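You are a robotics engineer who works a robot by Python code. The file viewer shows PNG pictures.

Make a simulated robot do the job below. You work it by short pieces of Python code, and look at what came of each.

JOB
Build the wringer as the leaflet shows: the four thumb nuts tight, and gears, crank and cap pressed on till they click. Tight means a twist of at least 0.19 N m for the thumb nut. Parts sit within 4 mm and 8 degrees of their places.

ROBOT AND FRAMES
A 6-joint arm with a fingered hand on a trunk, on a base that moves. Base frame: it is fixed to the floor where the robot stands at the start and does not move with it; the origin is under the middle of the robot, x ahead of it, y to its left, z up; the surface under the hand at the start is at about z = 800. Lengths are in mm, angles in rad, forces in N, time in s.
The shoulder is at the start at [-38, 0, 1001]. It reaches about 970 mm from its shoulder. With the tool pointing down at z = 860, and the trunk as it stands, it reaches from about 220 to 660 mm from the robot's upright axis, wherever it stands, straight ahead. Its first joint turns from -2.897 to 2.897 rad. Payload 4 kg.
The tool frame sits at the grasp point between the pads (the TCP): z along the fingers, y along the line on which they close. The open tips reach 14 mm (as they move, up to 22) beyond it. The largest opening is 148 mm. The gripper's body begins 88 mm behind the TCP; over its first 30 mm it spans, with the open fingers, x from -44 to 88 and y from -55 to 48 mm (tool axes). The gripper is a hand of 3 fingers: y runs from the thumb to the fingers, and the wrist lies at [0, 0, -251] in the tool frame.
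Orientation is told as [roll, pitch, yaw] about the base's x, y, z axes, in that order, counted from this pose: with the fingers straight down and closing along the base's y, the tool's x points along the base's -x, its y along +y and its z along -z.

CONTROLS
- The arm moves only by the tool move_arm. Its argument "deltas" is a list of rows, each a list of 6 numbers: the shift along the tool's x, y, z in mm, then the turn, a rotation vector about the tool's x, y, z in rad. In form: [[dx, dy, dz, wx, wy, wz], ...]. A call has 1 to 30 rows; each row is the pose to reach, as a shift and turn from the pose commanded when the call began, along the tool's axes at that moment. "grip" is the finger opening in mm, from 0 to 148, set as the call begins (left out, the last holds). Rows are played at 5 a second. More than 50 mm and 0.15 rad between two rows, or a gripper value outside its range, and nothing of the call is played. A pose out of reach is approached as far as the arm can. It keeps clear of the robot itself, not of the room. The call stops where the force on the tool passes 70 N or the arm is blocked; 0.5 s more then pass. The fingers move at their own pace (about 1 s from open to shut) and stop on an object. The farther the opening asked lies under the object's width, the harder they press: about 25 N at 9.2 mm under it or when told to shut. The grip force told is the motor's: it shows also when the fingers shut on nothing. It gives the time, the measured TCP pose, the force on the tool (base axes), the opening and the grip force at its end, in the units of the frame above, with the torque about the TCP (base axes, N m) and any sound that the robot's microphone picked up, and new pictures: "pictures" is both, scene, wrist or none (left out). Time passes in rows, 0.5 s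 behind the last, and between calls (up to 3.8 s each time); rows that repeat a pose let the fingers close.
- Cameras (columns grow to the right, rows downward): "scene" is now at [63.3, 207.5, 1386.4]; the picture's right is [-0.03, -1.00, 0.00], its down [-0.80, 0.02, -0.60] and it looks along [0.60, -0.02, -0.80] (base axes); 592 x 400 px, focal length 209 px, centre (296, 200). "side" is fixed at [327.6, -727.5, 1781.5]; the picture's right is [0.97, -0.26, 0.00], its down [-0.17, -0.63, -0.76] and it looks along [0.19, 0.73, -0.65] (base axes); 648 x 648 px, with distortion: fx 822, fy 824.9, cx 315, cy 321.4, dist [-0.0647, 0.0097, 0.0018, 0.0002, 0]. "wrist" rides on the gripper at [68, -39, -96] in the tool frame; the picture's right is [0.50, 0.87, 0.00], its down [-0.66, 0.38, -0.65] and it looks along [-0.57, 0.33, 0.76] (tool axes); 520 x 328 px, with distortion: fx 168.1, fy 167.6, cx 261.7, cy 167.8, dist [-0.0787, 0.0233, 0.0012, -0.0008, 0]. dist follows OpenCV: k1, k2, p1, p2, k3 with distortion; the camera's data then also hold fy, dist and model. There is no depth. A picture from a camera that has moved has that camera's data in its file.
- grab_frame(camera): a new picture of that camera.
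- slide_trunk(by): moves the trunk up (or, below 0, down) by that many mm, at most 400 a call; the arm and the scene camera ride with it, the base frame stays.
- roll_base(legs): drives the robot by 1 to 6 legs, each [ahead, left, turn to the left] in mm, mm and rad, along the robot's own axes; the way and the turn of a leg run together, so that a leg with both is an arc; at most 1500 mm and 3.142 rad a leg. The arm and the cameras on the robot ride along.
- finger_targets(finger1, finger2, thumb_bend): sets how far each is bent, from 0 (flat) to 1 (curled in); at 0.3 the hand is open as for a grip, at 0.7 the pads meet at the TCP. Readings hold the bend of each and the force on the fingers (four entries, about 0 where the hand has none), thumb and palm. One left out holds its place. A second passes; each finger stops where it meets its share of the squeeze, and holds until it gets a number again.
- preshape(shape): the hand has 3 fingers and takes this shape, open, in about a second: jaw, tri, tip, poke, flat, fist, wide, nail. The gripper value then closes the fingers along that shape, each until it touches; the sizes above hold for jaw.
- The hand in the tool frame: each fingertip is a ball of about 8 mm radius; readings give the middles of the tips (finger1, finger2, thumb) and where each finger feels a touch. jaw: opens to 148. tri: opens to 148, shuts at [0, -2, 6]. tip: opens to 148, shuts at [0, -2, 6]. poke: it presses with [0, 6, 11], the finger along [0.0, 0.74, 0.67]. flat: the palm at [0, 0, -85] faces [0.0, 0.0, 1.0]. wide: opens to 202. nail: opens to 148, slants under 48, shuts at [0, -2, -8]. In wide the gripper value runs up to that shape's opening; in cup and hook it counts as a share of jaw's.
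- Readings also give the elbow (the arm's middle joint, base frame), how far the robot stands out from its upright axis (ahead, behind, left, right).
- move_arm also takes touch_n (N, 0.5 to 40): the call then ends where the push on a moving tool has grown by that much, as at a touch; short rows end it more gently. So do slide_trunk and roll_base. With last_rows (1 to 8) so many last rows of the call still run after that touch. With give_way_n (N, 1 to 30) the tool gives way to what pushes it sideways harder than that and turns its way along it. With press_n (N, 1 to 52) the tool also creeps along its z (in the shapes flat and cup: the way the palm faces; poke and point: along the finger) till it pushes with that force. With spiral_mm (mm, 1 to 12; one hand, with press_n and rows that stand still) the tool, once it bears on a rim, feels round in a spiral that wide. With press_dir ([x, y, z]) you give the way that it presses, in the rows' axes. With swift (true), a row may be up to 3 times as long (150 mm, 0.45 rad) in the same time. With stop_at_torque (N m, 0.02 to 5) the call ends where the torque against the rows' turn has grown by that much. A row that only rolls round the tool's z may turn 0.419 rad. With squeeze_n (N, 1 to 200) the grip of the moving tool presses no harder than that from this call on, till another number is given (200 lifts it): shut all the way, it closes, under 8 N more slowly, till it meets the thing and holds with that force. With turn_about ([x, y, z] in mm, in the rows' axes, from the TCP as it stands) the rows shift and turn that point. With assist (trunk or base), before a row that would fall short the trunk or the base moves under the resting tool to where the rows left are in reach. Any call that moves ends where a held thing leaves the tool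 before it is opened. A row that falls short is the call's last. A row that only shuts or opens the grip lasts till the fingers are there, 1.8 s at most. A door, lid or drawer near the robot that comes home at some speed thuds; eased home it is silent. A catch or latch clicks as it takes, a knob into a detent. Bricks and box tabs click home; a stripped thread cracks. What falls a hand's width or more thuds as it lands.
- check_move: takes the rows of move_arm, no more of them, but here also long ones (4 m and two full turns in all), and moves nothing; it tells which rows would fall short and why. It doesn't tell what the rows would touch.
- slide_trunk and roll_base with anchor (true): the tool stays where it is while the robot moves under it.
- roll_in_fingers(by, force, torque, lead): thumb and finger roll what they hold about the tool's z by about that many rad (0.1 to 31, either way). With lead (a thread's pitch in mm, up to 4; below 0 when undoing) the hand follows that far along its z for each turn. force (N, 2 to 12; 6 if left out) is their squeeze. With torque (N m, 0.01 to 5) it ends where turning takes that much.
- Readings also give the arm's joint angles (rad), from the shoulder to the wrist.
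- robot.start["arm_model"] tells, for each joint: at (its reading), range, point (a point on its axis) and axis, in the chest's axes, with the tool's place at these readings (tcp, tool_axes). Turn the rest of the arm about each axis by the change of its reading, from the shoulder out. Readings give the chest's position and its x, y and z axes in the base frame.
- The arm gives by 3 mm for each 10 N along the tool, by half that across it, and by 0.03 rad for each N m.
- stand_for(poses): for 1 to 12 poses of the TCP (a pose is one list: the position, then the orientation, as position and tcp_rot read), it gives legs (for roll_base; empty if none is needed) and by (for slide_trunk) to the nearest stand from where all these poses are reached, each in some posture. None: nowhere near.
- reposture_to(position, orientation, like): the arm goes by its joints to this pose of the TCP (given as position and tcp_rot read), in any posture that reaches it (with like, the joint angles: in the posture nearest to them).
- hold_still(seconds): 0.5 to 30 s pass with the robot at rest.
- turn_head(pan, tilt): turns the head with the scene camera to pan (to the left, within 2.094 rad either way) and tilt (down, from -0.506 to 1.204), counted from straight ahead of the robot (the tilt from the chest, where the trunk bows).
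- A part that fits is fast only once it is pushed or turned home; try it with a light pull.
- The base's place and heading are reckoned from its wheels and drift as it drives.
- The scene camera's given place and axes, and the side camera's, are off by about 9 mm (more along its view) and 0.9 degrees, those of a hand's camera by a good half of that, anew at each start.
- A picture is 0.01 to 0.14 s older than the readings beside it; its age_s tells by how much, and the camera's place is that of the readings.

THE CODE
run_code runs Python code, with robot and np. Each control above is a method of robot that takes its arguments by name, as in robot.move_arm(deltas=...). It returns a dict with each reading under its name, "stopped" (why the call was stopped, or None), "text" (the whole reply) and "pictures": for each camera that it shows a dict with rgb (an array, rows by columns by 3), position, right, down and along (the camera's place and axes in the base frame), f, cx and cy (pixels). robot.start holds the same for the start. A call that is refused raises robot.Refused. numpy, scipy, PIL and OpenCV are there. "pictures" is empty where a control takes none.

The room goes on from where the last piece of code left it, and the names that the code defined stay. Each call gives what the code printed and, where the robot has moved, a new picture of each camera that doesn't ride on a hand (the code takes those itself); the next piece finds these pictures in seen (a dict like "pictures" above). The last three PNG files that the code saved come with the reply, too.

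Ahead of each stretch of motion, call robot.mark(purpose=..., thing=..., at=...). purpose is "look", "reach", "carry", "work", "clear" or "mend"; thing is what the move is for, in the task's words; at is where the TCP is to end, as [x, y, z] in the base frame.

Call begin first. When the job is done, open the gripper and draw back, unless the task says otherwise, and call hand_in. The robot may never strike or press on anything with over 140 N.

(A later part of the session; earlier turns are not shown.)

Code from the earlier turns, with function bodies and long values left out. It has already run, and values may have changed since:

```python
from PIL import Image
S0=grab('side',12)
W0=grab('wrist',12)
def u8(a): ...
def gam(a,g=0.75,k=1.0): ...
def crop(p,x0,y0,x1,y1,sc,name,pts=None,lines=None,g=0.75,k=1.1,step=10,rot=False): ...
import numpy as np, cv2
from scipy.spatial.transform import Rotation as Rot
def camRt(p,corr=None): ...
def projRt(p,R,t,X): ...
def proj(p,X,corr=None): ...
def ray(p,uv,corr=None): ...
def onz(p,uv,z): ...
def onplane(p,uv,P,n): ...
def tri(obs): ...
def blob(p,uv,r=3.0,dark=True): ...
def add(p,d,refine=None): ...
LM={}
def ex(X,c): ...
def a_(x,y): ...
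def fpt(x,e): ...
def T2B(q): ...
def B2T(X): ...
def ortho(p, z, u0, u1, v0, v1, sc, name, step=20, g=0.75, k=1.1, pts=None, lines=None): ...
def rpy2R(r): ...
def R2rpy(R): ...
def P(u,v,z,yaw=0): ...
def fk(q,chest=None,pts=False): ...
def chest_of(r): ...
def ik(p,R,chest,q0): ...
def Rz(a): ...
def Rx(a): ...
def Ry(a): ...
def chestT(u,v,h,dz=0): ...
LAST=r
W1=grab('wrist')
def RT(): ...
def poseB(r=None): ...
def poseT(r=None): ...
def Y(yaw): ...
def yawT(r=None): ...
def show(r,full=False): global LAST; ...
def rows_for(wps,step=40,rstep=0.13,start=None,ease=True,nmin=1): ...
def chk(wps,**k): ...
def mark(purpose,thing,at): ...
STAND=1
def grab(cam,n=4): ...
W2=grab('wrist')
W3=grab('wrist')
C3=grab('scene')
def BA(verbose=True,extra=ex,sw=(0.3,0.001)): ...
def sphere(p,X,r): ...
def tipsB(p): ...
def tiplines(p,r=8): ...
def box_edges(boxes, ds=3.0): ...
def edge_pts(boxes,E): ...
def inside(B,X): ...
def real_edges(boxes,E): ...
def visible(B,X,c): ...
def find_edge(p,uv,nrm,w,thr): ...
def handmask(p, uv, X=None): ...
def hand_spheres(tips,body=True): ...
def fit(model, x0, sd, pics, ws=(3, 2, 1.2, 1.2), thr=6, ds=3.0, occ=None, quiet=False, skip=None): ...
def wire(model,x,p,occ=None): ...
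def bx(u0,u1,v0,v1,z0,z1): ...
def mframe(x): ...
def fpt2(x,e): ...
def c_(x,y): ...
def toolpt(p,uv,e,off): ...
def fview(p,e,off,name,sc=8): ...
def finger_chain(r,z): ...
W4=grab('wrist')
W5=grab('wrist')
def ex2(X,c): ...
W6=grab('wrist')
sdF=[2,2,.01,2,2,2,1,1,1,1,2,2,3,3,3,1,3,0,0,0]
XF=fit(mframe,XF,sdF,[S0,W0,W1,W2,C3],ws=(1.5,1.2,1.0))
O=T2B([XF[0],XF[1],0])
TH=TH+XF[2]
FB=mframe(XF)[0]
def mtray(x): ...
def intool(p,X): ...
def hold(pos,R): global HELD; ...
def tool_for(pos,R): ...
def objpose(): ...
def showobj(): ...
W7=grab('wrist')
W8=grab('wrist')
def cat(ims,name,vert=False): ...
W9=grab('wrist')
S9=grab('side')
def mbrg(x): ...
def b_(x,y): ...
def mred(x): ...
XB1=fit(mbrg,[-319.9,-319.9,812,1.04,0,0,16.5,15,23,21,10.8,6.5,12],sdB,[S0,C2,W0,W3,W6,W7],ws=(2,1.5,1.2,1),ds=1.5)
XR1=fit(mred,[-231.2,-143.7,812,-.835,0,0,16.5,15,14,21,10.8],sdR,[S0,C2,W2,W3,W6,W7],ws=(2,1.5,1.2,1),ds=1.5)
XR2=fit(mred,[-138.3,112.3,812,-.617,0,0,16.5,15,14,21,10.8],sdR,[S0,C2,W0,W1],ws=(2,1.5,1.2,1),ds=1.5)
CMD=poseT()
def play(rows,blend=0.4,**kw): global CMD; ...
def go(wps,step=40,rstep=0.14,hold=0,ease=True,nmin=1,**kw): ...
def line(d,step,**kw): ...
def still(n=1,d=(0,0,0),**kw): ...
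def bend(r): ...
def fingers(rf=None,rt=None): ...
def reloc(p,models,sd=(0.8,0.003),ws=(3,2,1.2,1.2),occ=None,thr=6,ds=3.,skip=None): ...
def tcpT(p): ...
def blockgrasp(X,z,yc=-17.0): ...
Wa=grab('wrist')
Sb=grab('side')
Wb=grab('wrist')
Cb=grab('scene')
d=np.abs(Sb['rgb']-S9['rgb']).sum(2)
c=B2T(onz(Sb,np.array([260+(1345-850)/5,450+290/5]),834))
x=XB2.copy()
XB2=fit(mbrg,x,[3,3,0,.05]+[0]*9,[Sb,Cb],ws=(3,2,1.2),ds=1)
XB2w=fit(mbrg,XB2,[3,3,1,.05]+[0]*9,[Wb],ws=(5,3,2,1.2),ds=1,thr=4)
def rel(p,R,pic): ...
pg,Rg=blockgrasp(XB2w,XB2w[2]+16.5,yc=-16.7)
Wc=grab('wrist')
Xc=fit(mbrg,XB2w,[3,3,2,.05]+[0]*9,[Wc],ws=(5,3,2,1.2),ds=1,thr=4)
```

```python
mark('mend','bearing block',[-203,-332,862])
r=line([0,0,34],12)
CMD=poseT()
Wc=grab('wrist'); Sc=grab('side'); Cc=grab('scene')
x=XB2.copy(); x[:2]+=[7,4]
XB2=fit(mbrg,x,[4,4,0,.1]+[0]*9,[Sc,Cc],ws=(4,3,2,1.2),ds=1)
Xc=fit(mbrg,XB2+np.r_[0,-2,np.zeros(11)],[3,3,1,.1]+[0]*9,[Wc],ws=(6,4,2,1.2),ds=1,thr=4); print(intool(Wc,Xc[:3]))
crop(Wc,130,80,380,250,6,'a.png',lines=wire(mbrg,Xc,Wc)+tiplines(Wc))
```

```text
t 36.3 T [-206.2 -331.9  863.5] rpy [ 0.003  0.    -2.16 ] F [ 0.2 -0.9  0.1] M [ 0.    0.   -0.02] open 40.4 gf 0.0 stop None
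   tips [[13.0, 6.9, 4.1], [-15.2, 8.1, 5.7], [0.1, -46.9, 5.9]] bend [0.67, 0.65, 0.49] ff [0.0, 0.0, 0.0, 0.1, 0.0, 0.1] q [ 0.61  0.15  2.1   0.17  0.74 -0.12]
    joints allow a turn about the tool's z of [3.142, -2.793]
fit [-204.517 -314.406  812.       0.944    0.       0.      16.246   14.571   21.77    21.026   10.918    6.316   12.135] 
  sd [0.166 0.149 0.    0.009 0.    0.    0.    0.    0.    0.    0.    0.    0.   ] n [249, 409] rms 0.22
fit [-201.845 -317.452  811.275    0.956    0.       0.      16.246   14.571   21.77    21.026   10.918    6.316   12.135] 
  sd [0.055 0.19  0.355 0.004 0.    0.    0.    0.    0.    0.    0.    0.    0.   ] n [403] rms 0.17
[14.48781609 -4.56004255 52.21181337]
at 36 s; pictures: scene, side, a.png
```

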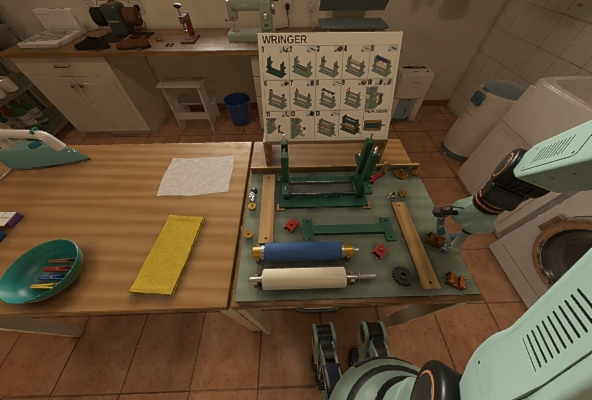

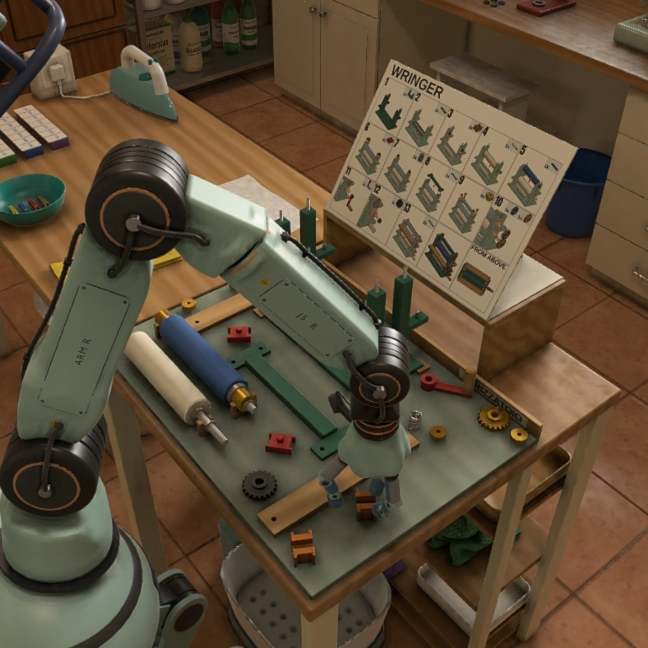

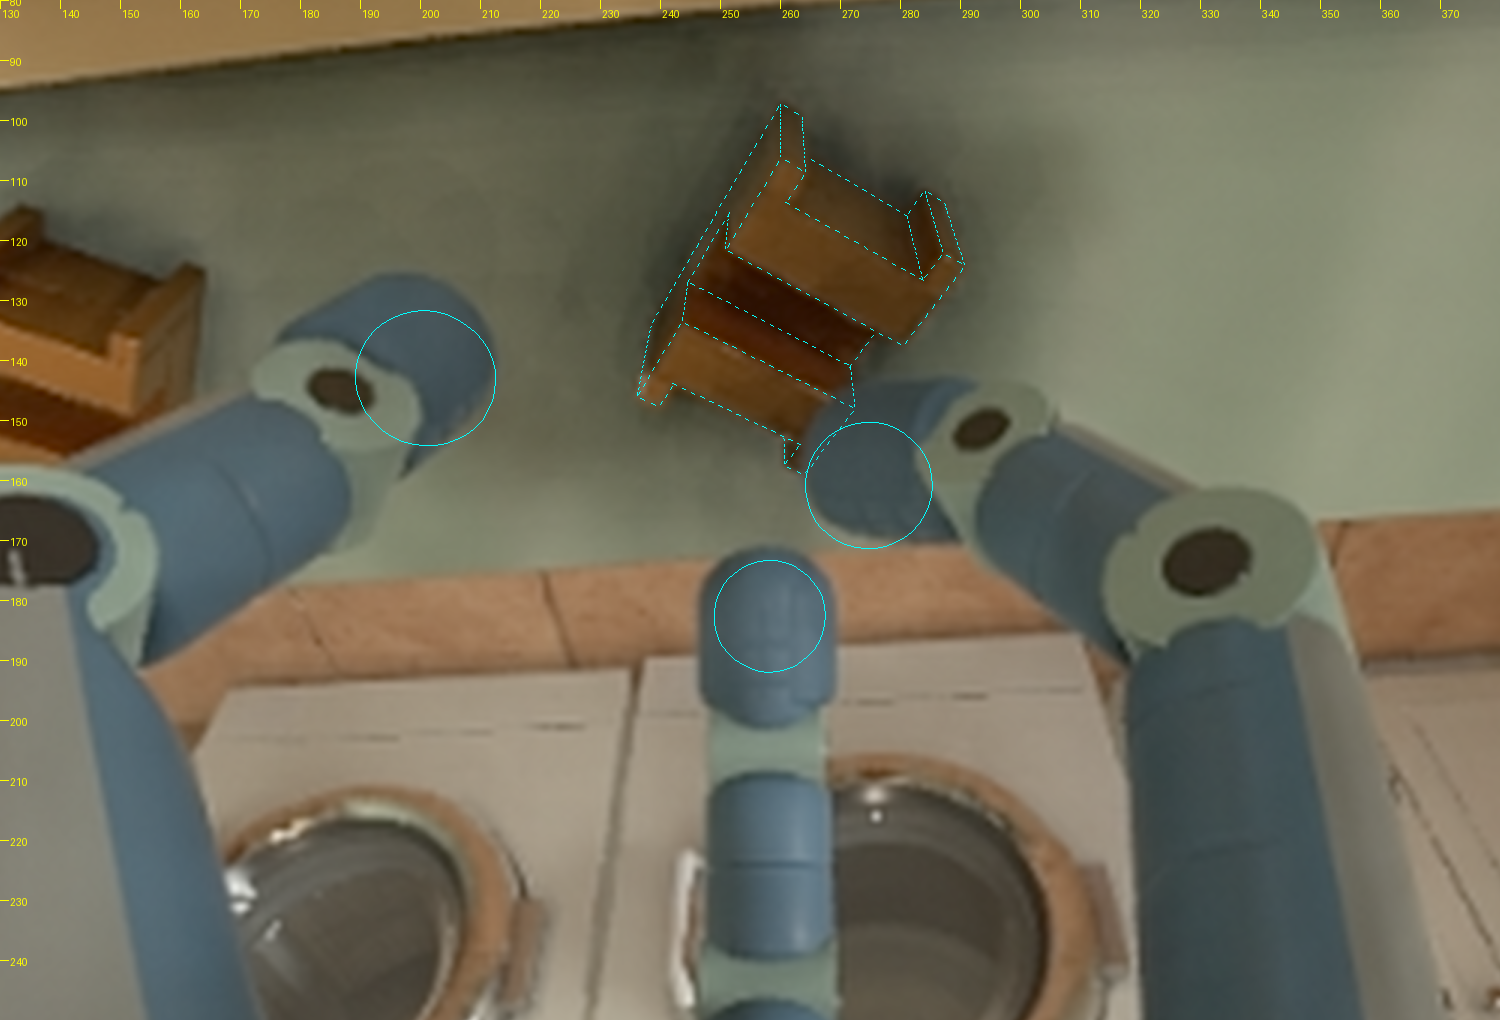

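```python
pg,Rg=blockgrasp(Xc,Xc[2]+16.5,yc=-17.5)
mark('reach','bearing block',pg)
go([rel(pg+[0,0,33],Rg,Wc)],step=12)
Wd=grab('wrist')
Xd=fit(mbrg,Xc,[3,3,1,.1]+[0]*9,[Wd],ws=(6,4,2,1.2),ds=1,thr=4); print(intool(Wd,Xd[:3]))
crop(Wd,130,80,380,250,6,'a.png',lines=wire(mbrg,Xd,Wd)+tiplines(Wd))
```

```text
t 37.1 T [-186.3 -327.5  858.7] rpy [ 0.001 -0.004 -2.185] F [ 0.3 -1.1 -0.6] M [0.02 0.01 0.01] open 40.4 gf 0.1 stop None
   tips [[13.0, 6.9, 4.1], [-15.2, 8.1, 5.7], [0.1, -46.9, 5.9]] bend [0.67, 0.65, 0.49] ff [0.0, 0.0, 0.1, 0.1, 0.1, 0.0] q [ 0.57  0.18  2.05  0.15  0.75 -0.04]
    joints allow a turn about the tool's z of [2.967, -2.967]
fit [-202.081 -317.518  812.212    0.953    0.       0.      16.246   14.571   21.77    21.026   10.918    6.316   12.135] 
  sd [0.083 0.195 0.334 0.003 0.    0.    0.    0.    0.    0.    0.    0.    0.   ] n [443] rms 0.22
[ -0.78746316 -18.72830651  46.47248942]
at 37 s; pictures: scene, side, a.png
```

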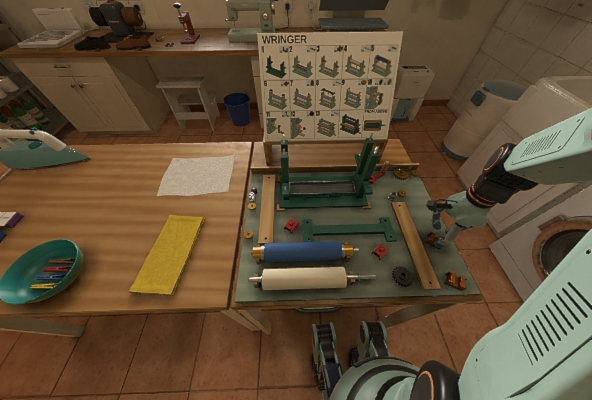

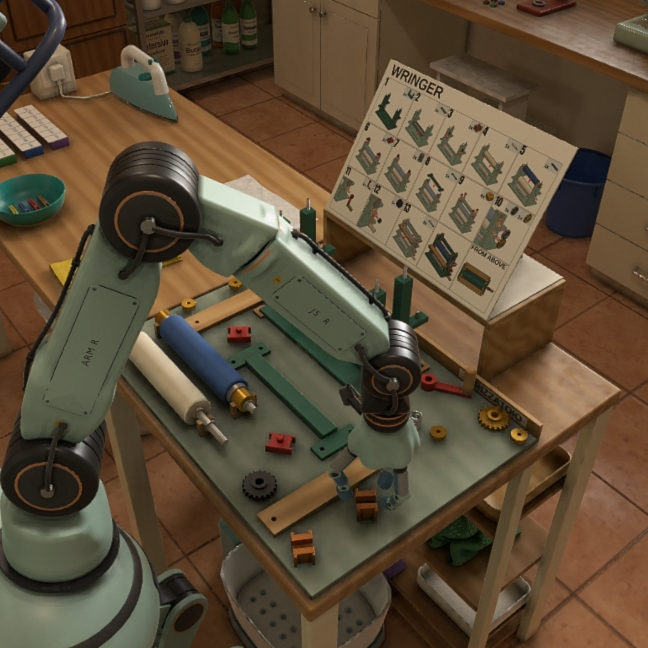

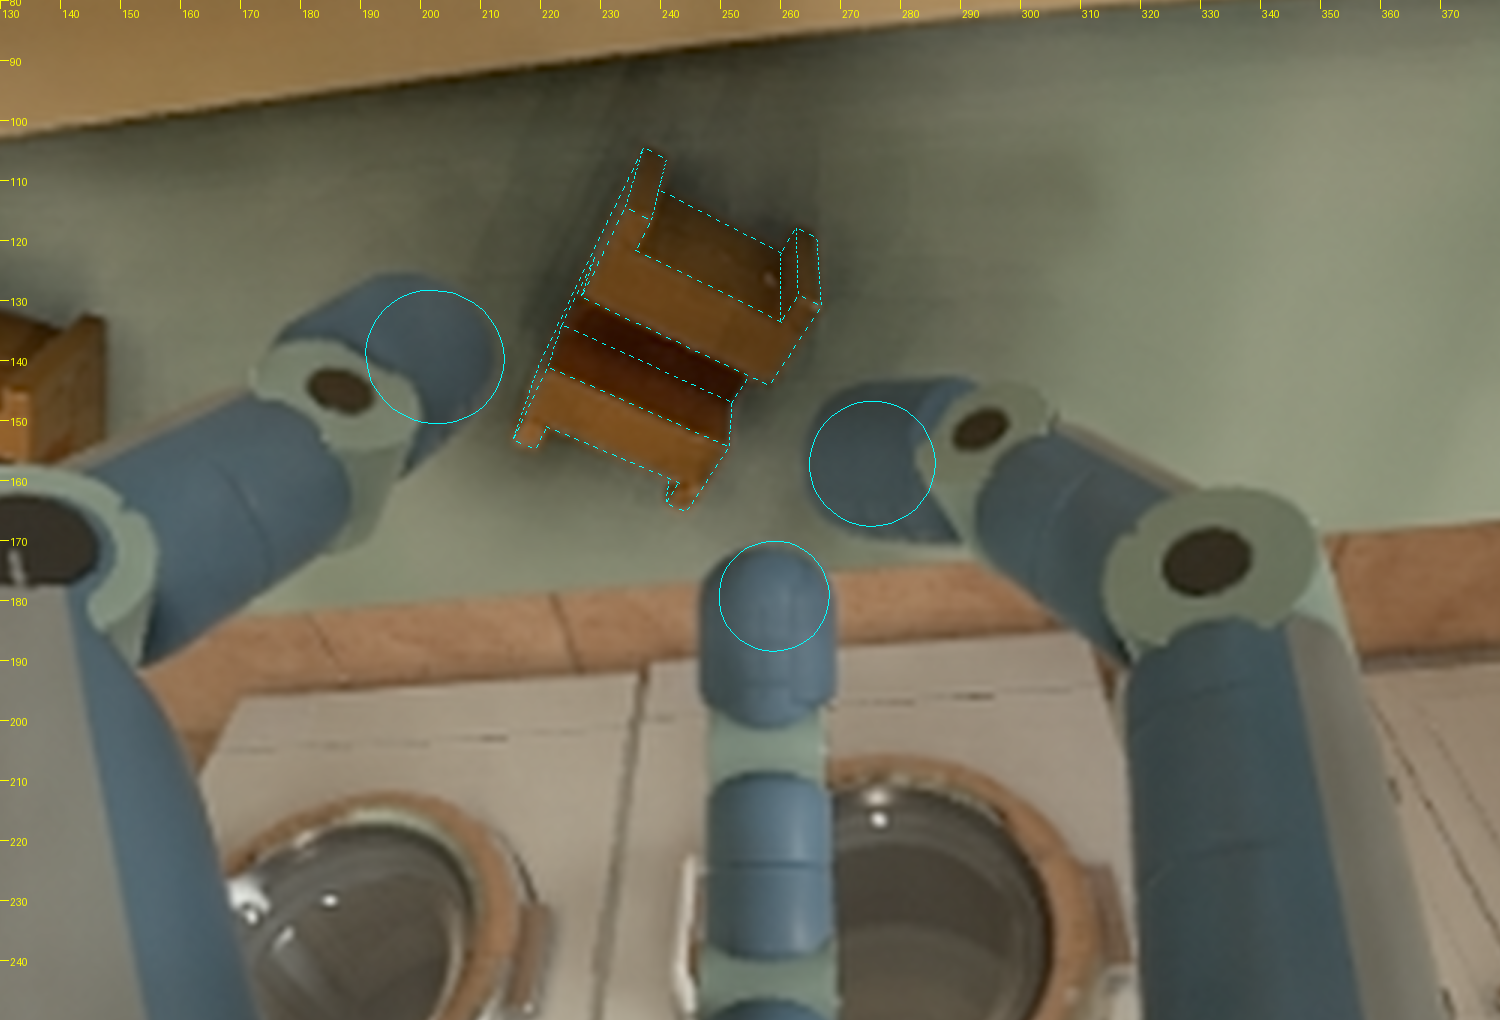

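```python
Ws=[W0,W1,W2,W3,W4,W5,W6,W7,W8,W9,Wa,Wb,Wc,Wd]
def nomR(p):
    R=np.array([p['right'],p['down'],p['along']],float).T; U,_,Vt=np.linalg.svd(R); return U@Vt
ts=np.array([p['tcp'][1].T@(p['position']-p['tcp'][0]) for p in Ws]); print(ts.round(1),ts.mean(0))
Rs=Rot.from_matrix([p['tcp'][1].T@nomR(p) for p in Ws]); print(Rs.mean().as_matrix().T.round(4),(Rs.mean().inv()*Rs).as_rotvec().round(4))
for i in range(4):
    r=robot.grab_frame(camera='wrist'); q=r['pictures']['wrist']; print(q['position'],q['along'],q['age_s'],r['taken'])
```

```text
[[ 66.5 -40.  -96.6]
 [ 67.  -39.3 -97.7]
 [ 68.1 -39.9 -94.8]
 [ 67.3 -39.5 -96.1]
 [ 66.8 -38.1 -95.7]
 [ 65.9 -39.  -95.5]
 [ 65.4 -39.8 -96.4]
 [ 67.3 -40.7 -95. ]
 [ 67.9 -39.8 -95.7]
 [ 66.4 -39.2 -95.8]
 [ 65.3 -40.2 -96. ]
 [ 65.3 -40.2 -96. ]
 [ 67.8 -40.  -94.1]
 [ 66.3 -39.9 -97.2]] [ 66.66319964 -39.68406054 -95.90957043]
[[ 0.5004  0.8658  0.0001]
 [-0.6548  0.3785 -0.6542]
 [-0.5665  0.3273  0.7563]] [[ 0.0017  0.0001 -0.0017]
 [-0.0014  0.     -0.0004]
 [ 0.0001 -0.0022  0.0005]
 [ 0.0003 -0.0006  0.0004]
 [-0.0038  0.0006  0.0013]
 [-0.0005  0.0001 -0.0005]
 [-0.0004 -0.0013  0.0002]
 [-0.0005 -0.0006 -0.0008]
 [ 0.0017 -0.0008 -0.0001]
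 [ 0.0006  0.001  -0.0004]
 [-0.0003  0.0018 -0.    ]
 [-0.0007  0.0017 -0.0001]
 [ 0.0005 -0.0002  0.0004]
 [ 0.0026  0.0003  0.0013]]
[578.3  39.2 955.6] [ 0.1923 -0.6264 -0.7554] 0.119 
[578.3  39.2 955.6] [ 0.1923 -0.6264 -0.7554] 0.119 
[578.3  39.2 955.6] [ 0.1923 -0.6264 -0.7554] 0.119 
[578.3  39.2 955.6] [ 0.1923 -0.6264 -0.7554] 0.119
at 37 s; pictures: none, as the robot has not moved
```

```python
TCN=ts.mean(0); RCN=Rs.mean().as_matrix()
def fixtcp(p):
    R=nomR(p)@RCN.T; p['tcp']=(np.array(p['position'])-R@TCN,R); p.pop('tcp0',None)
for p in Ws: fixtcp(p)
def grab(cam,n=3):
    ps=[robot.grab_frame(camera=cam)['pictures'][cam] for _ in range(n+(2 if cam=='wrist' else 0))][-n:]
    p=dict(ps[-1]); p['rgb']=np.mean([q['rgb'].astype(np.float32) for q in ps],0)
    p['cam']=cam; p['stand']=STAND; p['tcp']=poseB(); p['tips']=np.array(LAST['fingertips'])
    if cam=='wrist': fixtcp(p)
    return p
add(W6,dict(BRn=(429/3,359/3),BRf=(505/3,393/3),bRn=(230/3,351/3),_gB=(247/3,287/3)),3)
add(W7,dict(BRn=(387/3,386/3),BRf=(472/3,425/3),bRn=(160/3,372/3),_gB=(171/3,304/3)),3.3)
add(Wb,dict(bRn=(404/3,160/3),bRf=(1463/3,61/3)))
add(W9,dict(BRn=(112/3,585/3),BRf=(282/3,629/3)))
BA(True,extra=ex2,sw=(0.7,0.002))
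```

```text
moved BRn (143.0, 119.66666666666667) [142.52394134 120.32014639]
moved BRn (129.0, 128.66666666666666) [128.92966582 129.66309576]
side [-3.7877 -8.3342 -6.7541  0.0103 -0.0007  0.0033] sd [4.0137 4.3996 3.2617 0.0031 0.003  0.0024]
scene [ -8.1608   6.1871 -14.0739   0.0027   0.0001   0.0074] sd [2.8292 2.5453 1.6321 0.0037 0.004  0.0029]
wrist [ 2.9097 -6.0136 -7.4236  0.0073 -0.      0.0068] sd [0.8226 0.7942 0.8568 0.0024 0.0021 0.0021]
stands [ 0.37  0.01 -0.43] cost 26.409672120540787 128
scene 0 [ 3.5707  1.485  -0.097  -0.0006  0.0001 -0.0039]
wrist 0 [ 3.8509  0.83   -0.3566 -0.0006  0.0004 -0.0048]
wrist 1 [-0.3572 -0.1852 -0.116  -0.0008  0.0014  0.0002]
wrist 1 [ 0.6161 -0.4231  0.3602 -0.0014 -0.0028  0.0008]
wrist 1 [-0.024  -0.0601  0.4062 -0.      0.0009  0.0001]
scene 1 [-0.02    0.1361  0.0974  0.0007  0.0001 -0.0005]
wrist 1 [ 0.1806  0.0761 -0.3828  0.0001 -0.0006 -0.0006]
wrist 1 [-0.3559  0.0985  0.4018 -0.0007  0.0016 -0.0014]
wrist 1 [ 0.2592 -0.1934 -0.286   0.0002 -0.0011  0.0013]
wrist 1 [-0.1342  0.4429  0.2762  0.0006  0.     -0.0002]
wrist 1 [-0.1383  0.1112 -0.3638  0.0009  0.0003 -0.0002]
BLf [-128.8   59.8  818.4] [0.9 0.8 0.7] [[0.2, -0.1], [-0.0, 0.1], [0.1, -0.1], [0.0, -0.0], [0.1, 0.2]]
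BLn [-186.9   59.5  818.4] [0.8 0.8 0.7] [[0.1, -0.1], [0.0, -0.0], [0.0, -0.1]]
BRf [-127.3 -190.4  818.4] [0.6 0.6 0.6] [[0.1, 0.0], [-0.0, -0.1], [-0.0, 0.1], [-0.2, 0.1], [0.0, -0.1], [0.1, -0.0], [-0.0, 0.0], [0.0, 0.2], [-0.1, -0.1], [-0.0, -0.2]]
BRn [-185.3 -190.9  818.3] [0.6 0.6 0.6] [[0.1, 0.0], [-0.1, 0.0], [-0.1, 0.0], [-0.0, -0.1], [-0.1, 0.1], [-0.2, -0.0], [0.1, -0.0], [0.3, 0.0], [-0.2, -0.0], [0.0, 0.1]]
bRf [ -71.9 -253.1  820.2] [0.7 0.7 0.5] [[-0.1, 0.0], [0.3, -0.1], [-0.0, -0.1], [-0.2, -0.1], [0.1, 0.1], [-0.1, -0.1], [0.0, 0.0]]
bRn [-321.6 -254.5  820.2] [0.6 0.6 0.6] [[0.0, 0.0], [0.1, 0.1], [-0.1, 0.0], [-0.1, -0.0], [0.1, -0.0], [-0.1, 0.1], [-0.0, -0.0]]
bLn [-182.7  188.3  820.3] [1.1 1.  0.7] [[0.1, 0.0], [0.0, 0.1], [0.0, -0.0], [-0.0, 0.0], [-0.1, 0.1]]
n1 [-168.6  241.6  824.1] [1.2 1.2 0.8] [[0.1, -0.0], [-0.0, 0.1], [-0.0, 0.0], [0.1, -0.0], [0.0, 0.1]]
n2 [-63.6 241.4 824.2] [1.3 1.3 0.9] [[0.1, 0.0], [-0.1, 0.1], [-0.0, -0.1], [-0.0, -0.0], [-0.0, -0.0]]
n3 [ -20.4 -277.6  824. ] [0.8 0.8 0.7] [[-0.1, -0.1], [-0.2, -0.2], [0.0, -0.0], [0.1, 0.1], [-0.0, -0.1], [0.0, 0.1]]
n4 [  77.5 -360.2  824. ] [1.3 1.3 1.2] [[0.0, -0.1], [-0.1, -0.1]]
_gB [-301.3 -188.5  824.7] [0.6 0.6 0.7] [[-0.1, -0.0], [-0.1, 0.1], [0.1, 0.0], [0.1, 0.2], [0.3, 0.0], [-0.6, -0.2], [0.3, 0.1]]
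_gG [  76.1 -307.6  825.4] [1.2 1.3 1.2] [[-0.1, 0.2], [0.3, 0.2]]
_matNL [-354.8  256.7  810.4] [1.2 1.6 1.7] [[-0.5, 0.2], [0.1, -0.2], [-0.1, 0.2], [-0.2, -0.3]]
bLf [ 67.6 192.6 820.3] [1.8 1.5 0.8] [[0.0, -0.1], [0.1, -0.1], [-0.0, -0.0], [-0.0, -0.0]]
at 37 s; pictures: none, as the robot has not moved
```

```python
def reframe(pics):
    global XF,O,TH,FB,CMD
    cb=(T2B(CMD[0]),RT()@CMD[1])
    XF=fit(mframe,XF,sdF,pics,ws=(2,1.5,1.2,1.0))
    O=T2B([XF[0],XF[1],0]); TH=TH+XF[2]; XF[:3]=0; print(O,TH); FB=mframe(XF)[0]
    CMD=(B2T(cb[0]),RT().T@cb[1])
cB1=T2B(XB1[:3]); cR1=T2B(XR1[:3]); cR2=T2B(XR2[:3])
reframe([S0,W0,W1,W2,C3])
for k in LM: print(k,B2T(LM[k]).round(1),end='; ')
print()
Xd=fit(mbrg,Xd+np.r_[-2,2,np.zeros(11)],[3,3,1,.1]+[0]*9,[Wd],ws=(6,4,2,1.2),ds=1,thr=4); print(intool(Wd,Xd[:3]))
Xe=fit(mbrg,Xd,[3,3,0,.1]+[0]*9,[grab('side'),grab('scene')],ws=(3,2,1.2),ds=1)
crop(Wd,130,80,380,250,6,'a.png',lines=wire(mbrg,Xd,Wd)+tiplines(Wd))
```

```text
fit [  -0.944    0.821    0.007  822.239  149.179   68.463  124.903   28.301   10.873    9.613 1011.073  880.401   84.98   899.636  909.845    9.573   59.39    30.      33.       5.   ] 
  sd [0.046 0.031 0.    0.075 0.107 0.055 0.035 0.042 0.048 0.036 0.08  0.185 0.12  0.155 0.096 0.065 0.28  0.    0.    0.   ] n [1548, 1238, 1380, 677, 1494] rms 0.28
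[649.38322504 339.35614927   0.        ] 0.3954089893983369
BLf [-127.4   59.8  818.4]; BLn [-185.6   59.9  818.4]; BRf [-127.6 -190.3  818.4]; BRn [-185.6 -190.5  818.3]; bRf [ -72.6 -253.4  820.2]; bRn [-322.3 -253.3  820.2]; bLn [-180.5  188.6  820.3]; n1 [-166.1  241.9  824.1]; n2 [-61.1 240.9 824.2]; n3 [ -21.3 -278.3  824. ]; _gB [-301.6 -187.4  824.7]; _matNL [-352.2  258.2  810.4]; bLf [ 69.8 191.3 820.3]; n4 [  76.1 -361.5  824. ]; _gG [  75.  -309.   825.4]; 
fit [-203.08  -315.824  812.06     0.952    0.       0.      16.246   14.571   21.77    21.026   10.918    6.316   12.135] 
  sd [0.082 0.19  0.324 0.003 0.    0.    0.    0.    0.    0.    0.    0.    0.   ] n [437] rms 0.22
[  0.27818592 -19.01505125  47.72622423]
fit [-202.491 -315.706  812.06     0.94     0.       0.      16.246   14.571   21.77    21.026   10.918    6.316   12.135] 
  sd [0.099 0.099 0.    0.006 0.    0.    0.    0.    0.    0.    0.    0.    0.   ] n [434, 315] rms 0.2
at 37 s; pictures: a.png
```

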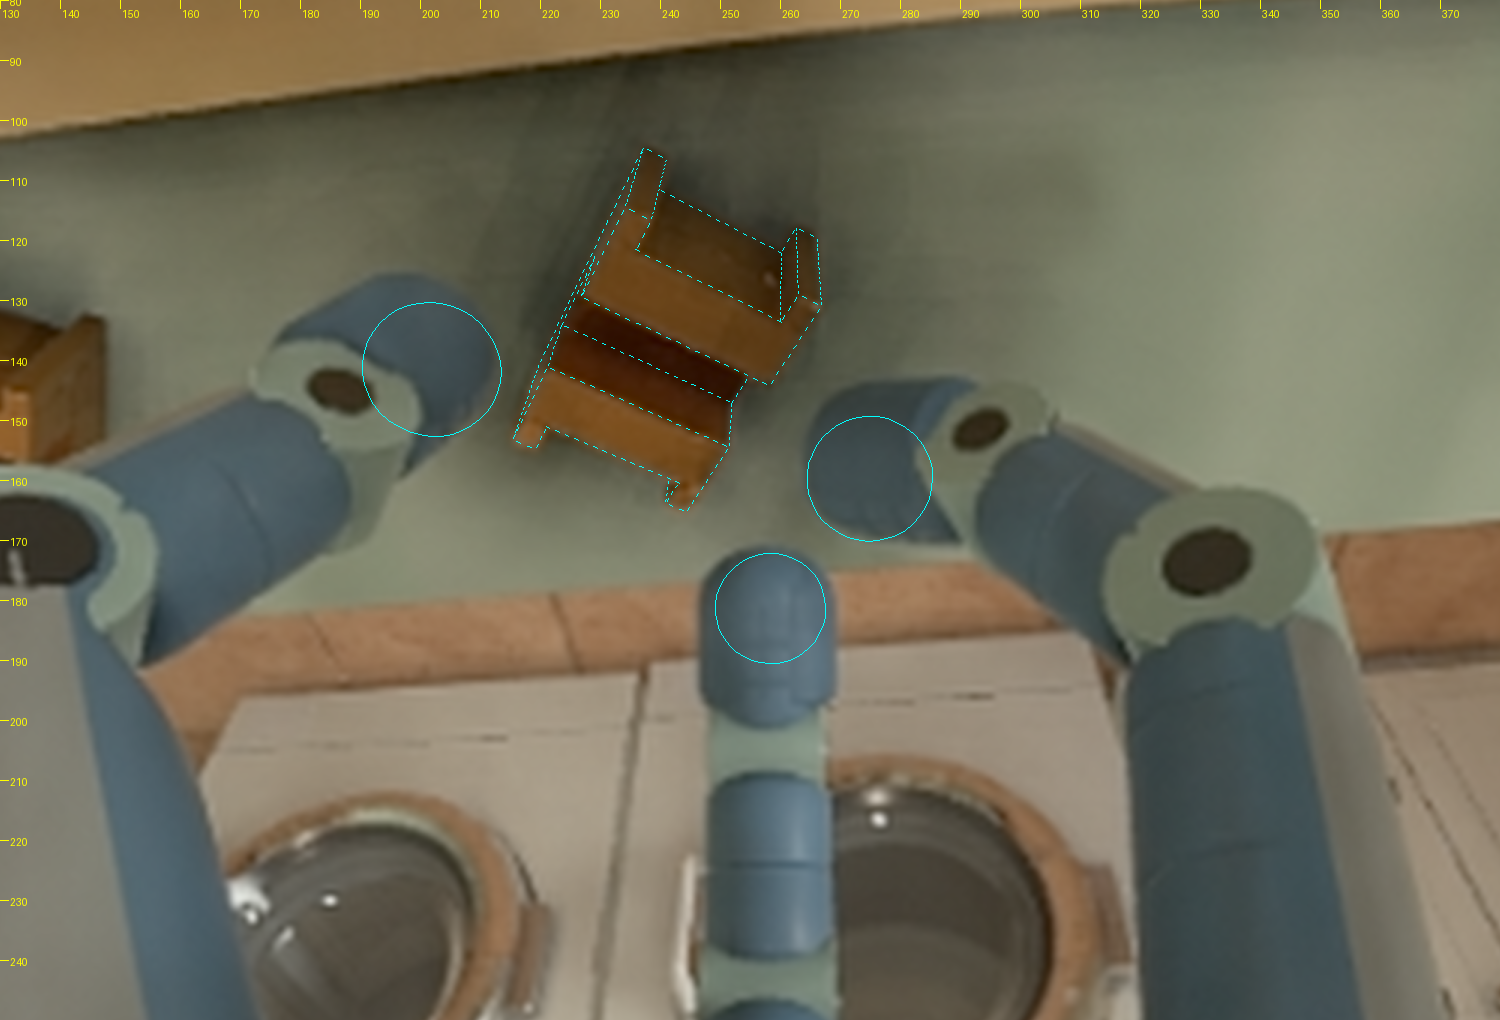

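```python
pg,Rg=blockgrasp(Xd,Xd[2]+16.8,yc=-18.5)
r=go([rel(pg,Rg,Wd)],step=4.5,touch_n=3,squeeze_n=8)
We=grab('wrist')
Xe=fit(mbrg,Xd,[3,3,1,.1]+[0]*9,[We],ws=(6,4,2,1.2),ds=1,thr=4); ti=intool(We,Xe[:3]); print(ti)
if not r['stopped'] and abs(ti[0])<2.5:
    fingers(16,18); r=show(robot.hold_still(seconds=0.5))
    We=grab('wrist')
    x=Xe.copy(); x[:3]+=tcpT(We)[1]@[0,6,0]
    Xe=fit(mbrg,x,[3,3,2,.1,.1,.1]+[0]*7,[We],ws=(8,6,4,2,1.2),ds=1,thr=4); ti=intool(We,Xe[:3]); print(ti)
crop(We,130,80,380,250,6,'a.png',lines=wire(mbrg,Xe,We)+tiplines(We))
```

```text
t 39.0 T [-189.3 -326.3  828.1] rpy [ 0.001 -0.002 -2.192] F [ 0.7 -0.1 -1.1] M [ 0.    0.01 -0.01] open 40.4 gf 0.1 stop None
   tips [[13.0, 6.9, 4.1], [-15.2, 8.1, 5.7], [0.1, -46.9, 5.9]] bend [0.67, 0.65, 0.49] ff [0.1, 0.1, 0.0, 0.0, 0.0, 0.1] q [ 0.56  0.24  2.08  0.17  0.66 -0.05]
    joints allow a turn about the tool's z of [2.967, -2.967]
fit [-203.113 -315.102  812.165    0.948    0.       0.      16.246   14.571   21.77    21.026   10.918    6.316   12.135] 
  sd [0.069 0.154 0.207 0.002 0.    0.    0.    0.    0.    0.    0.    0.    0.   ] n [452] rms 0.24
[  0.27603211 -18.96328163  17.10784337]
t 40.2 T [-189.7 -326.3  828.1] rpy [ 0.001 -0.002 -2.191] F [-0.8  0.3 -0.1] M [-0.02 -0.    0.02] open 31.9 gf 0.7 stop None
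   tips [[16.1, 8.1, 4.9], [-15.2, 8.1, 5.7], [0.3, -36.6, 8.5]] bend [0.65, 0.65, 0.57] ff [0.1, 0.2, 0.1, 0.1, 1.1, 0.0] q [ 0.56  0.24  2.08  0.17  0.66 -0.06]
    mean force [-0.24, -0.18, 0.12]
    touch [None, None, [-0.5, -28.8, 7.8]]
t 40.7 T [-189.7 -326.3  828.3] rpy [ 0.001 -0.002 -2.191] F [-0.8  0.4  0.1] M [-0.    0.04 -0.02] open 32.0 gf 0.3 stop None
   tips [[16.1, 8.1, 4.9], [-15.2, 8.1, 5.7], [0.3, -36.6, 8.5]] bend [0.65, 0.65, 0.57] ff [0.1, 0.2, 0.1, 0.0, 1.4, 0.0] q [ 0.56  0.24  2.08  0.17  0.66 -0.05]
    mean force [-1.1, 0.52, -0.27]
    touch [None, None, [-0.8, -29.2, 8.2]]
fit [-200.313 -316.576  812.741    0.956    0.007    0.      16.246   14.571   21.77    21.026   10.918    6.316   12.135] 
  sd [0.126 0.25  0.25  0.003 0.005 0.005 0.    0.    0.    0.    0.    0.    0.   ] n [387] rms 0.22
[  0.81618101 -15.38677991  16.73466754]
at 41 s; pictures: scene, side, a.png
```

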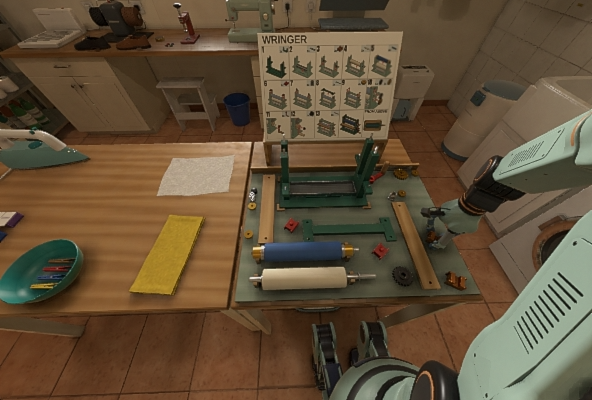

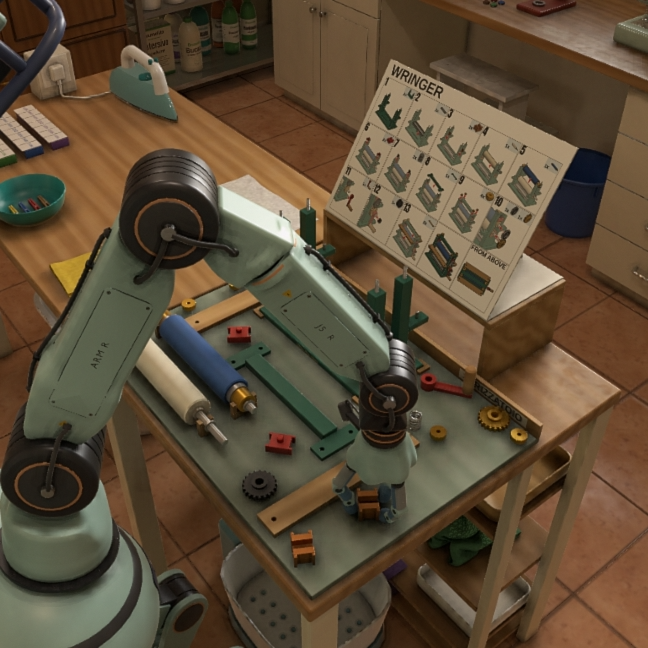

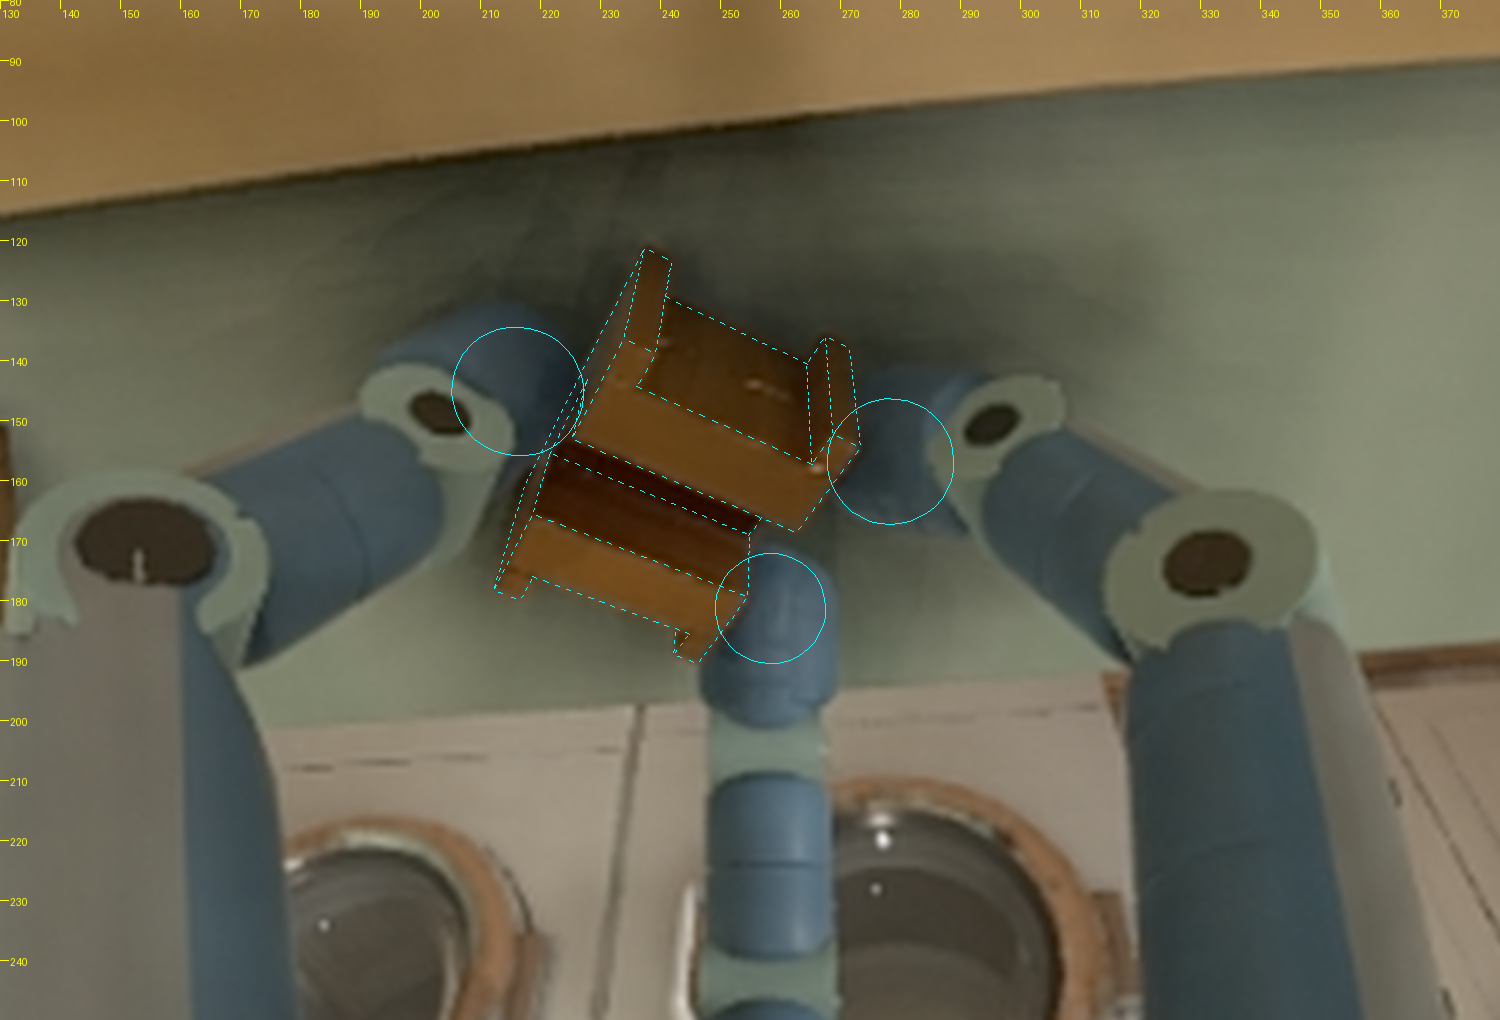

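```python
fingers(None,20); r=show(robot.hold_still(seconds=0.5))
We=grab('wrist')
x=Xe.copy(); x[:3]+=tcpT(We)[1]@[0,3,0]
Xe=fit(mbrg,x,[3,3,2,.1,.1,.1]+[0]*7,[We],ws=(6,4,2,1.2),ds=1,thr=4); ti=intool(We,Xe[:3]); print(ti)
crop(We,130,80,380,250,6,'a.png',lines=wire(mbrg,Xe,We)+tiplines(We))
```

```text
t 41.7 T [-189.5 -326.5  828.5] rpy [ 0.001 -0.002 -2.192] F [-0.9  1.3  0.8] M [ 0.02  0.   -0.02] open 29.3 gf 3.7 stop None
   tips [[15.0, 8.1, 6.1], [-15.0, 8.6, 5.9], [0.4, -33.7, 7.6]] bend [0.65, 0.65, 0.59] ff [2.2, 1.5, 0.0, 0.0, 4.3, 0.0] q [ 0.56  0.24  2.08  0.17  0.66 -0.05]
    mean force [-1.34, 0.54, 0.39]
    touch [[15.4, 2.1, 7.6], [-15.0, 1.5, 5.7], [0.2, -26.9, 7.6]]
t 42.2 T [-189.5 -326.5  828.4] rpy [ 0.001 -0.002 -2.192] F [0.3 1.  0.9] M [0.02 0.   0.  ] open 29.3 gf 3.8 stop None
   tips [[15.2, 9.3, 5.8], [-15.0, 8.6, 5.9], [0.4, -33.7, 7.6]] bend [0.65, 0.65, 0.59] ff [2.3, 1.7, 0.0, 0.0, 4.2, 0.1] q [ 0.56  0.24  2.08  0.17  0.66 -0.05]
    mean force [0.12, -0.37, 0.48]
    touch [[15.1, 2.1, 6.1], [-15.1, 1.9, 5.9], [-0.3, -26.0, 7.7]]
fit [-198.272 -318.355  812.468    0.946    0.007    0.001   16.246   14.571   21.77    21.026   10.918    6.316   12.135] 
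  sd [0.12  0.273 0.265 0.003 0.006 0.005 0.    0.    0.    0.    0.    0.    0.   ] n [381] rms 0.24
[  0.61563742 -13.10227154  17.13839763]
at 42 s; pictures: scene, side, a.png
```

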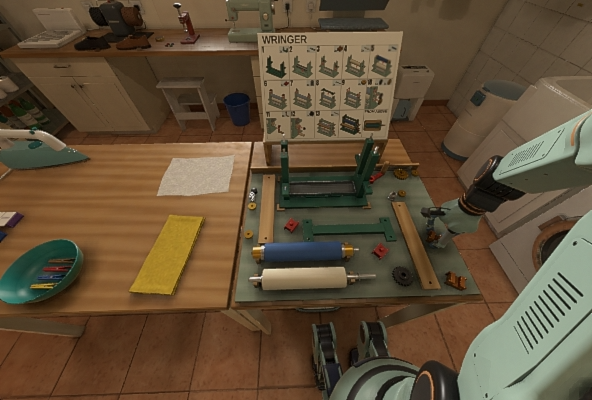

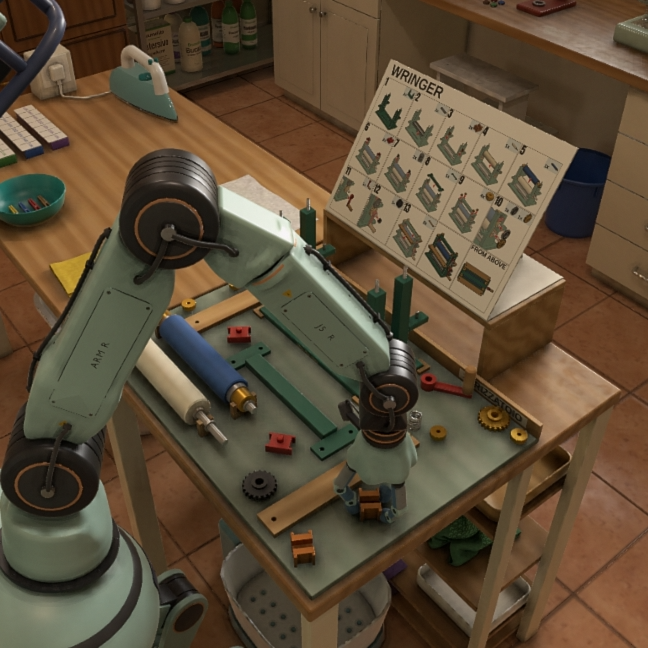

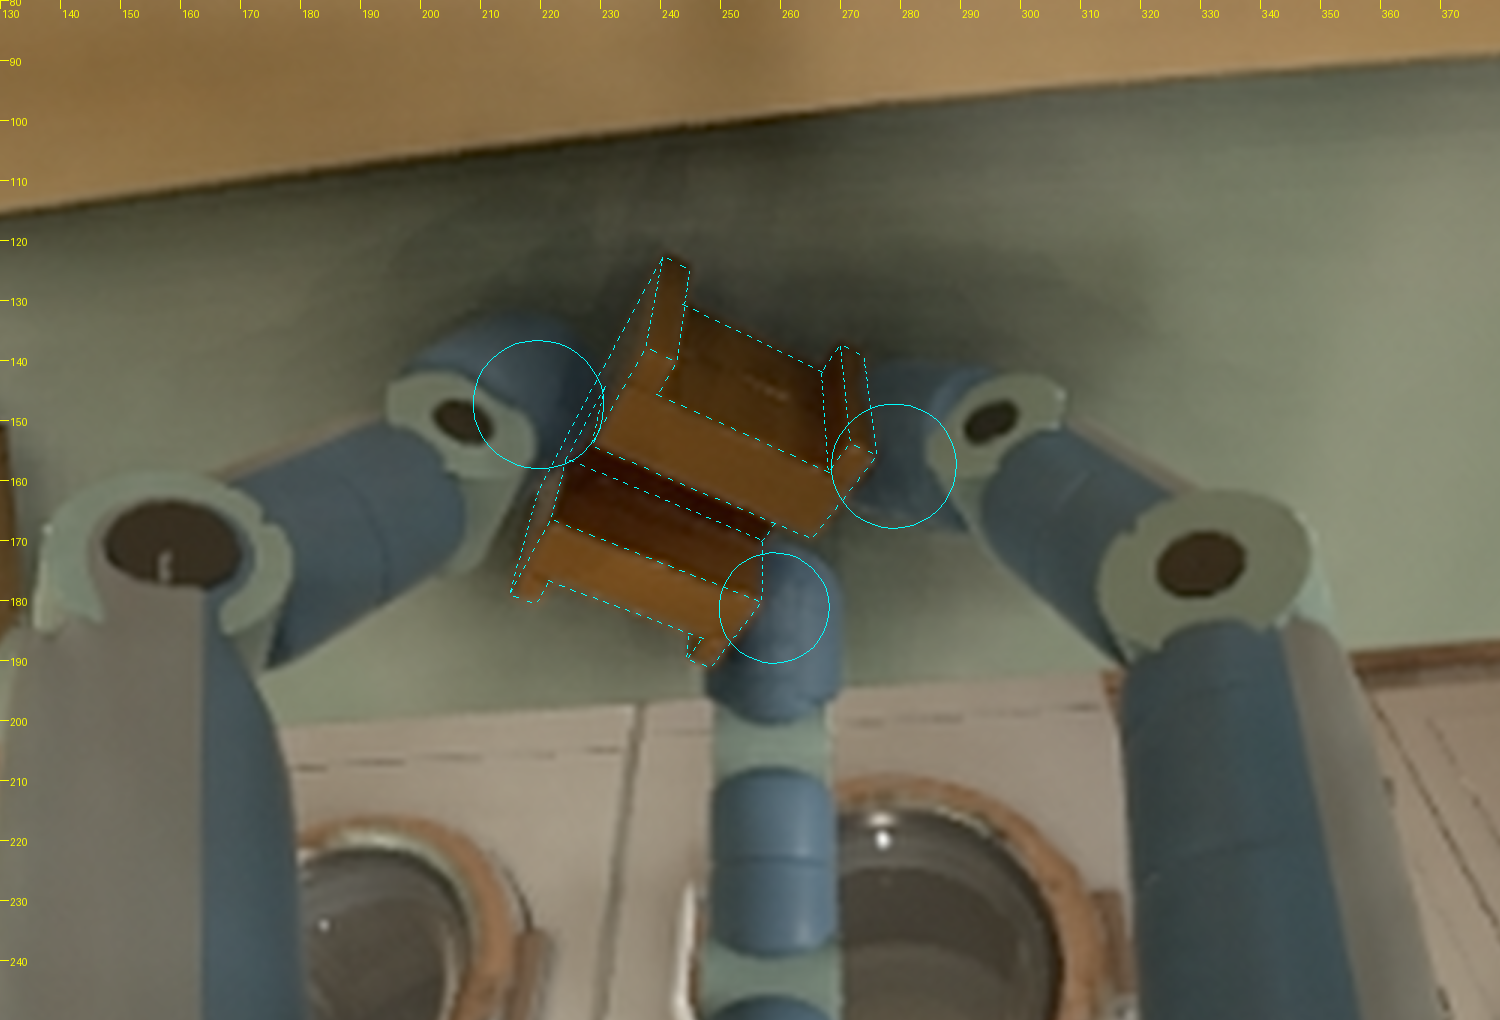

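```python
def objR(x,model): return model(x)[1]
def hold_from(pic,x,model):
    global HELD
    p,Rt=tcpT(pic); HELD=(Rt.T@(np.array(x[:3])-p),Rt.T@model(x)[1])
def predict(pic,x):
    p,Rt=tcpT(pic); x=np.array(x,float).copy(); x[:3]=p+Rt@HELD[0]
    e=Rot.from_matrix(Rt@HELD[1]).as_euler('ZXY'); x[3:6]=e; return x
hold_from(We,Xe,mbrg)
print(Rot.from_matrix(Y(-np.pi)@HELD[1]).as_euler('ZXY'))
pt,Rt=tool_for([0,125,1024],Rz(0)); print(pt)
mark('carry','bearing block',pt-[0,0,88])
p=CMD[0]
wa=[(p+[0,0,50],CMD[1]),([-165,-220,1005],Y(-2.45)),([-85,-20,1078],Y(-2.9)),(pt+[0,0,32],Rt),(pt,Rt)]
chk(wa); go(wa)
Wf=grab('wrist'); Sf=grab('side'); Cf=grab('scene')
reloc(Wf,[mframe(XF)],ws=(4,3,2,1.2))
Xf=fit(mbrg,predict(Wf,Xe),[2,2,2,.05,.1,.1]+[0]*7,[Wf],ws=(3,2,1.2),ds=1,thr=4); print(intool(Wf,Xf[:3]))
Xg=fit(mbrg,Xf,[2,2,2,.05,.03,.03]+[0]*7,[Sf,Cf],ws=(2,1.2),ds=1,thr=4,occ=FB)
crop(Wf,0,0,520,328,3,'a.png',lines=wire(mbrg,Xf,Wf)+wire(mframe,XF,Wf),step=20)
crop(Sf,250,150,350,250,10,'b.png',lines=wire(mbrg,Xf,Sf))
```

```text
[-0.00267964  0.00821537  0.00018679]
[  -0.58374727  112.03736467 1041.24536247]
19 every row is in reach
fingertips at the last pose, as now bent (base frame): [[624.0, 439.0, 1036.0], [597.0, 428.0, 1036.0], [594.0, 472.0, 1033.0]]
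t 46.5 T [   1.7  111.9 1040.8] rpy [ 0.01   0.004 -3.137] F [ 0.2  0.2 -1.4] M [-0.05 -0.01  0.  ] open 29.3 gf 4.0 stop None
   tips [[16.2, 7.8, 6.1], [-15.2, 8.8, 6.5], [0.4, -33.7, 7.6]] bend [0.65, 0.65, 0.59] ff [1.9, 1.7, 0.0, 0.0, 3.9, 0.0] q [-0.43  0.46  1.   -0.09  1.51  2.  ]
    touch [[15.3, 1.6, 5.8], [-15.2, 3.5, 6.5], [0.3, -26.7, 8.1]]
    joints allow a turn about the tool's z of [0.873, -4.887]
reloc n 1194 rms 0.33 dTCP [-1.31  0.1  -0.89] drot [ 0.0013 -0.0025 -0.0035]
fit [   2.28   123.799 1022.141    0.02    -0.013   -0.031   16.246   14.571   21.77    21.026   10.918    6.316   12.135] 
  sd [0.178 0.113 0.203 0.003 0.005 0.004 0.    0.    0.    0.    0.    0.    0.   ] n [386] rms 0.25
[  1.50877953 -13.19059057  18.42216247]
fit [   2.028  123.288 1023.769   -0.008   -0.026   -0.017   16.246   14.571   21.77    21.026   10.918    6.316   12.135] 
  sd [0.359 0.39  0.321 0.013 0.016 0.014 0.    0.    0.    0.    0.    0.    0.   ] n [174, 315] rms 0.22
at 46 s; pictures: scene, side, a.png, b.png
```

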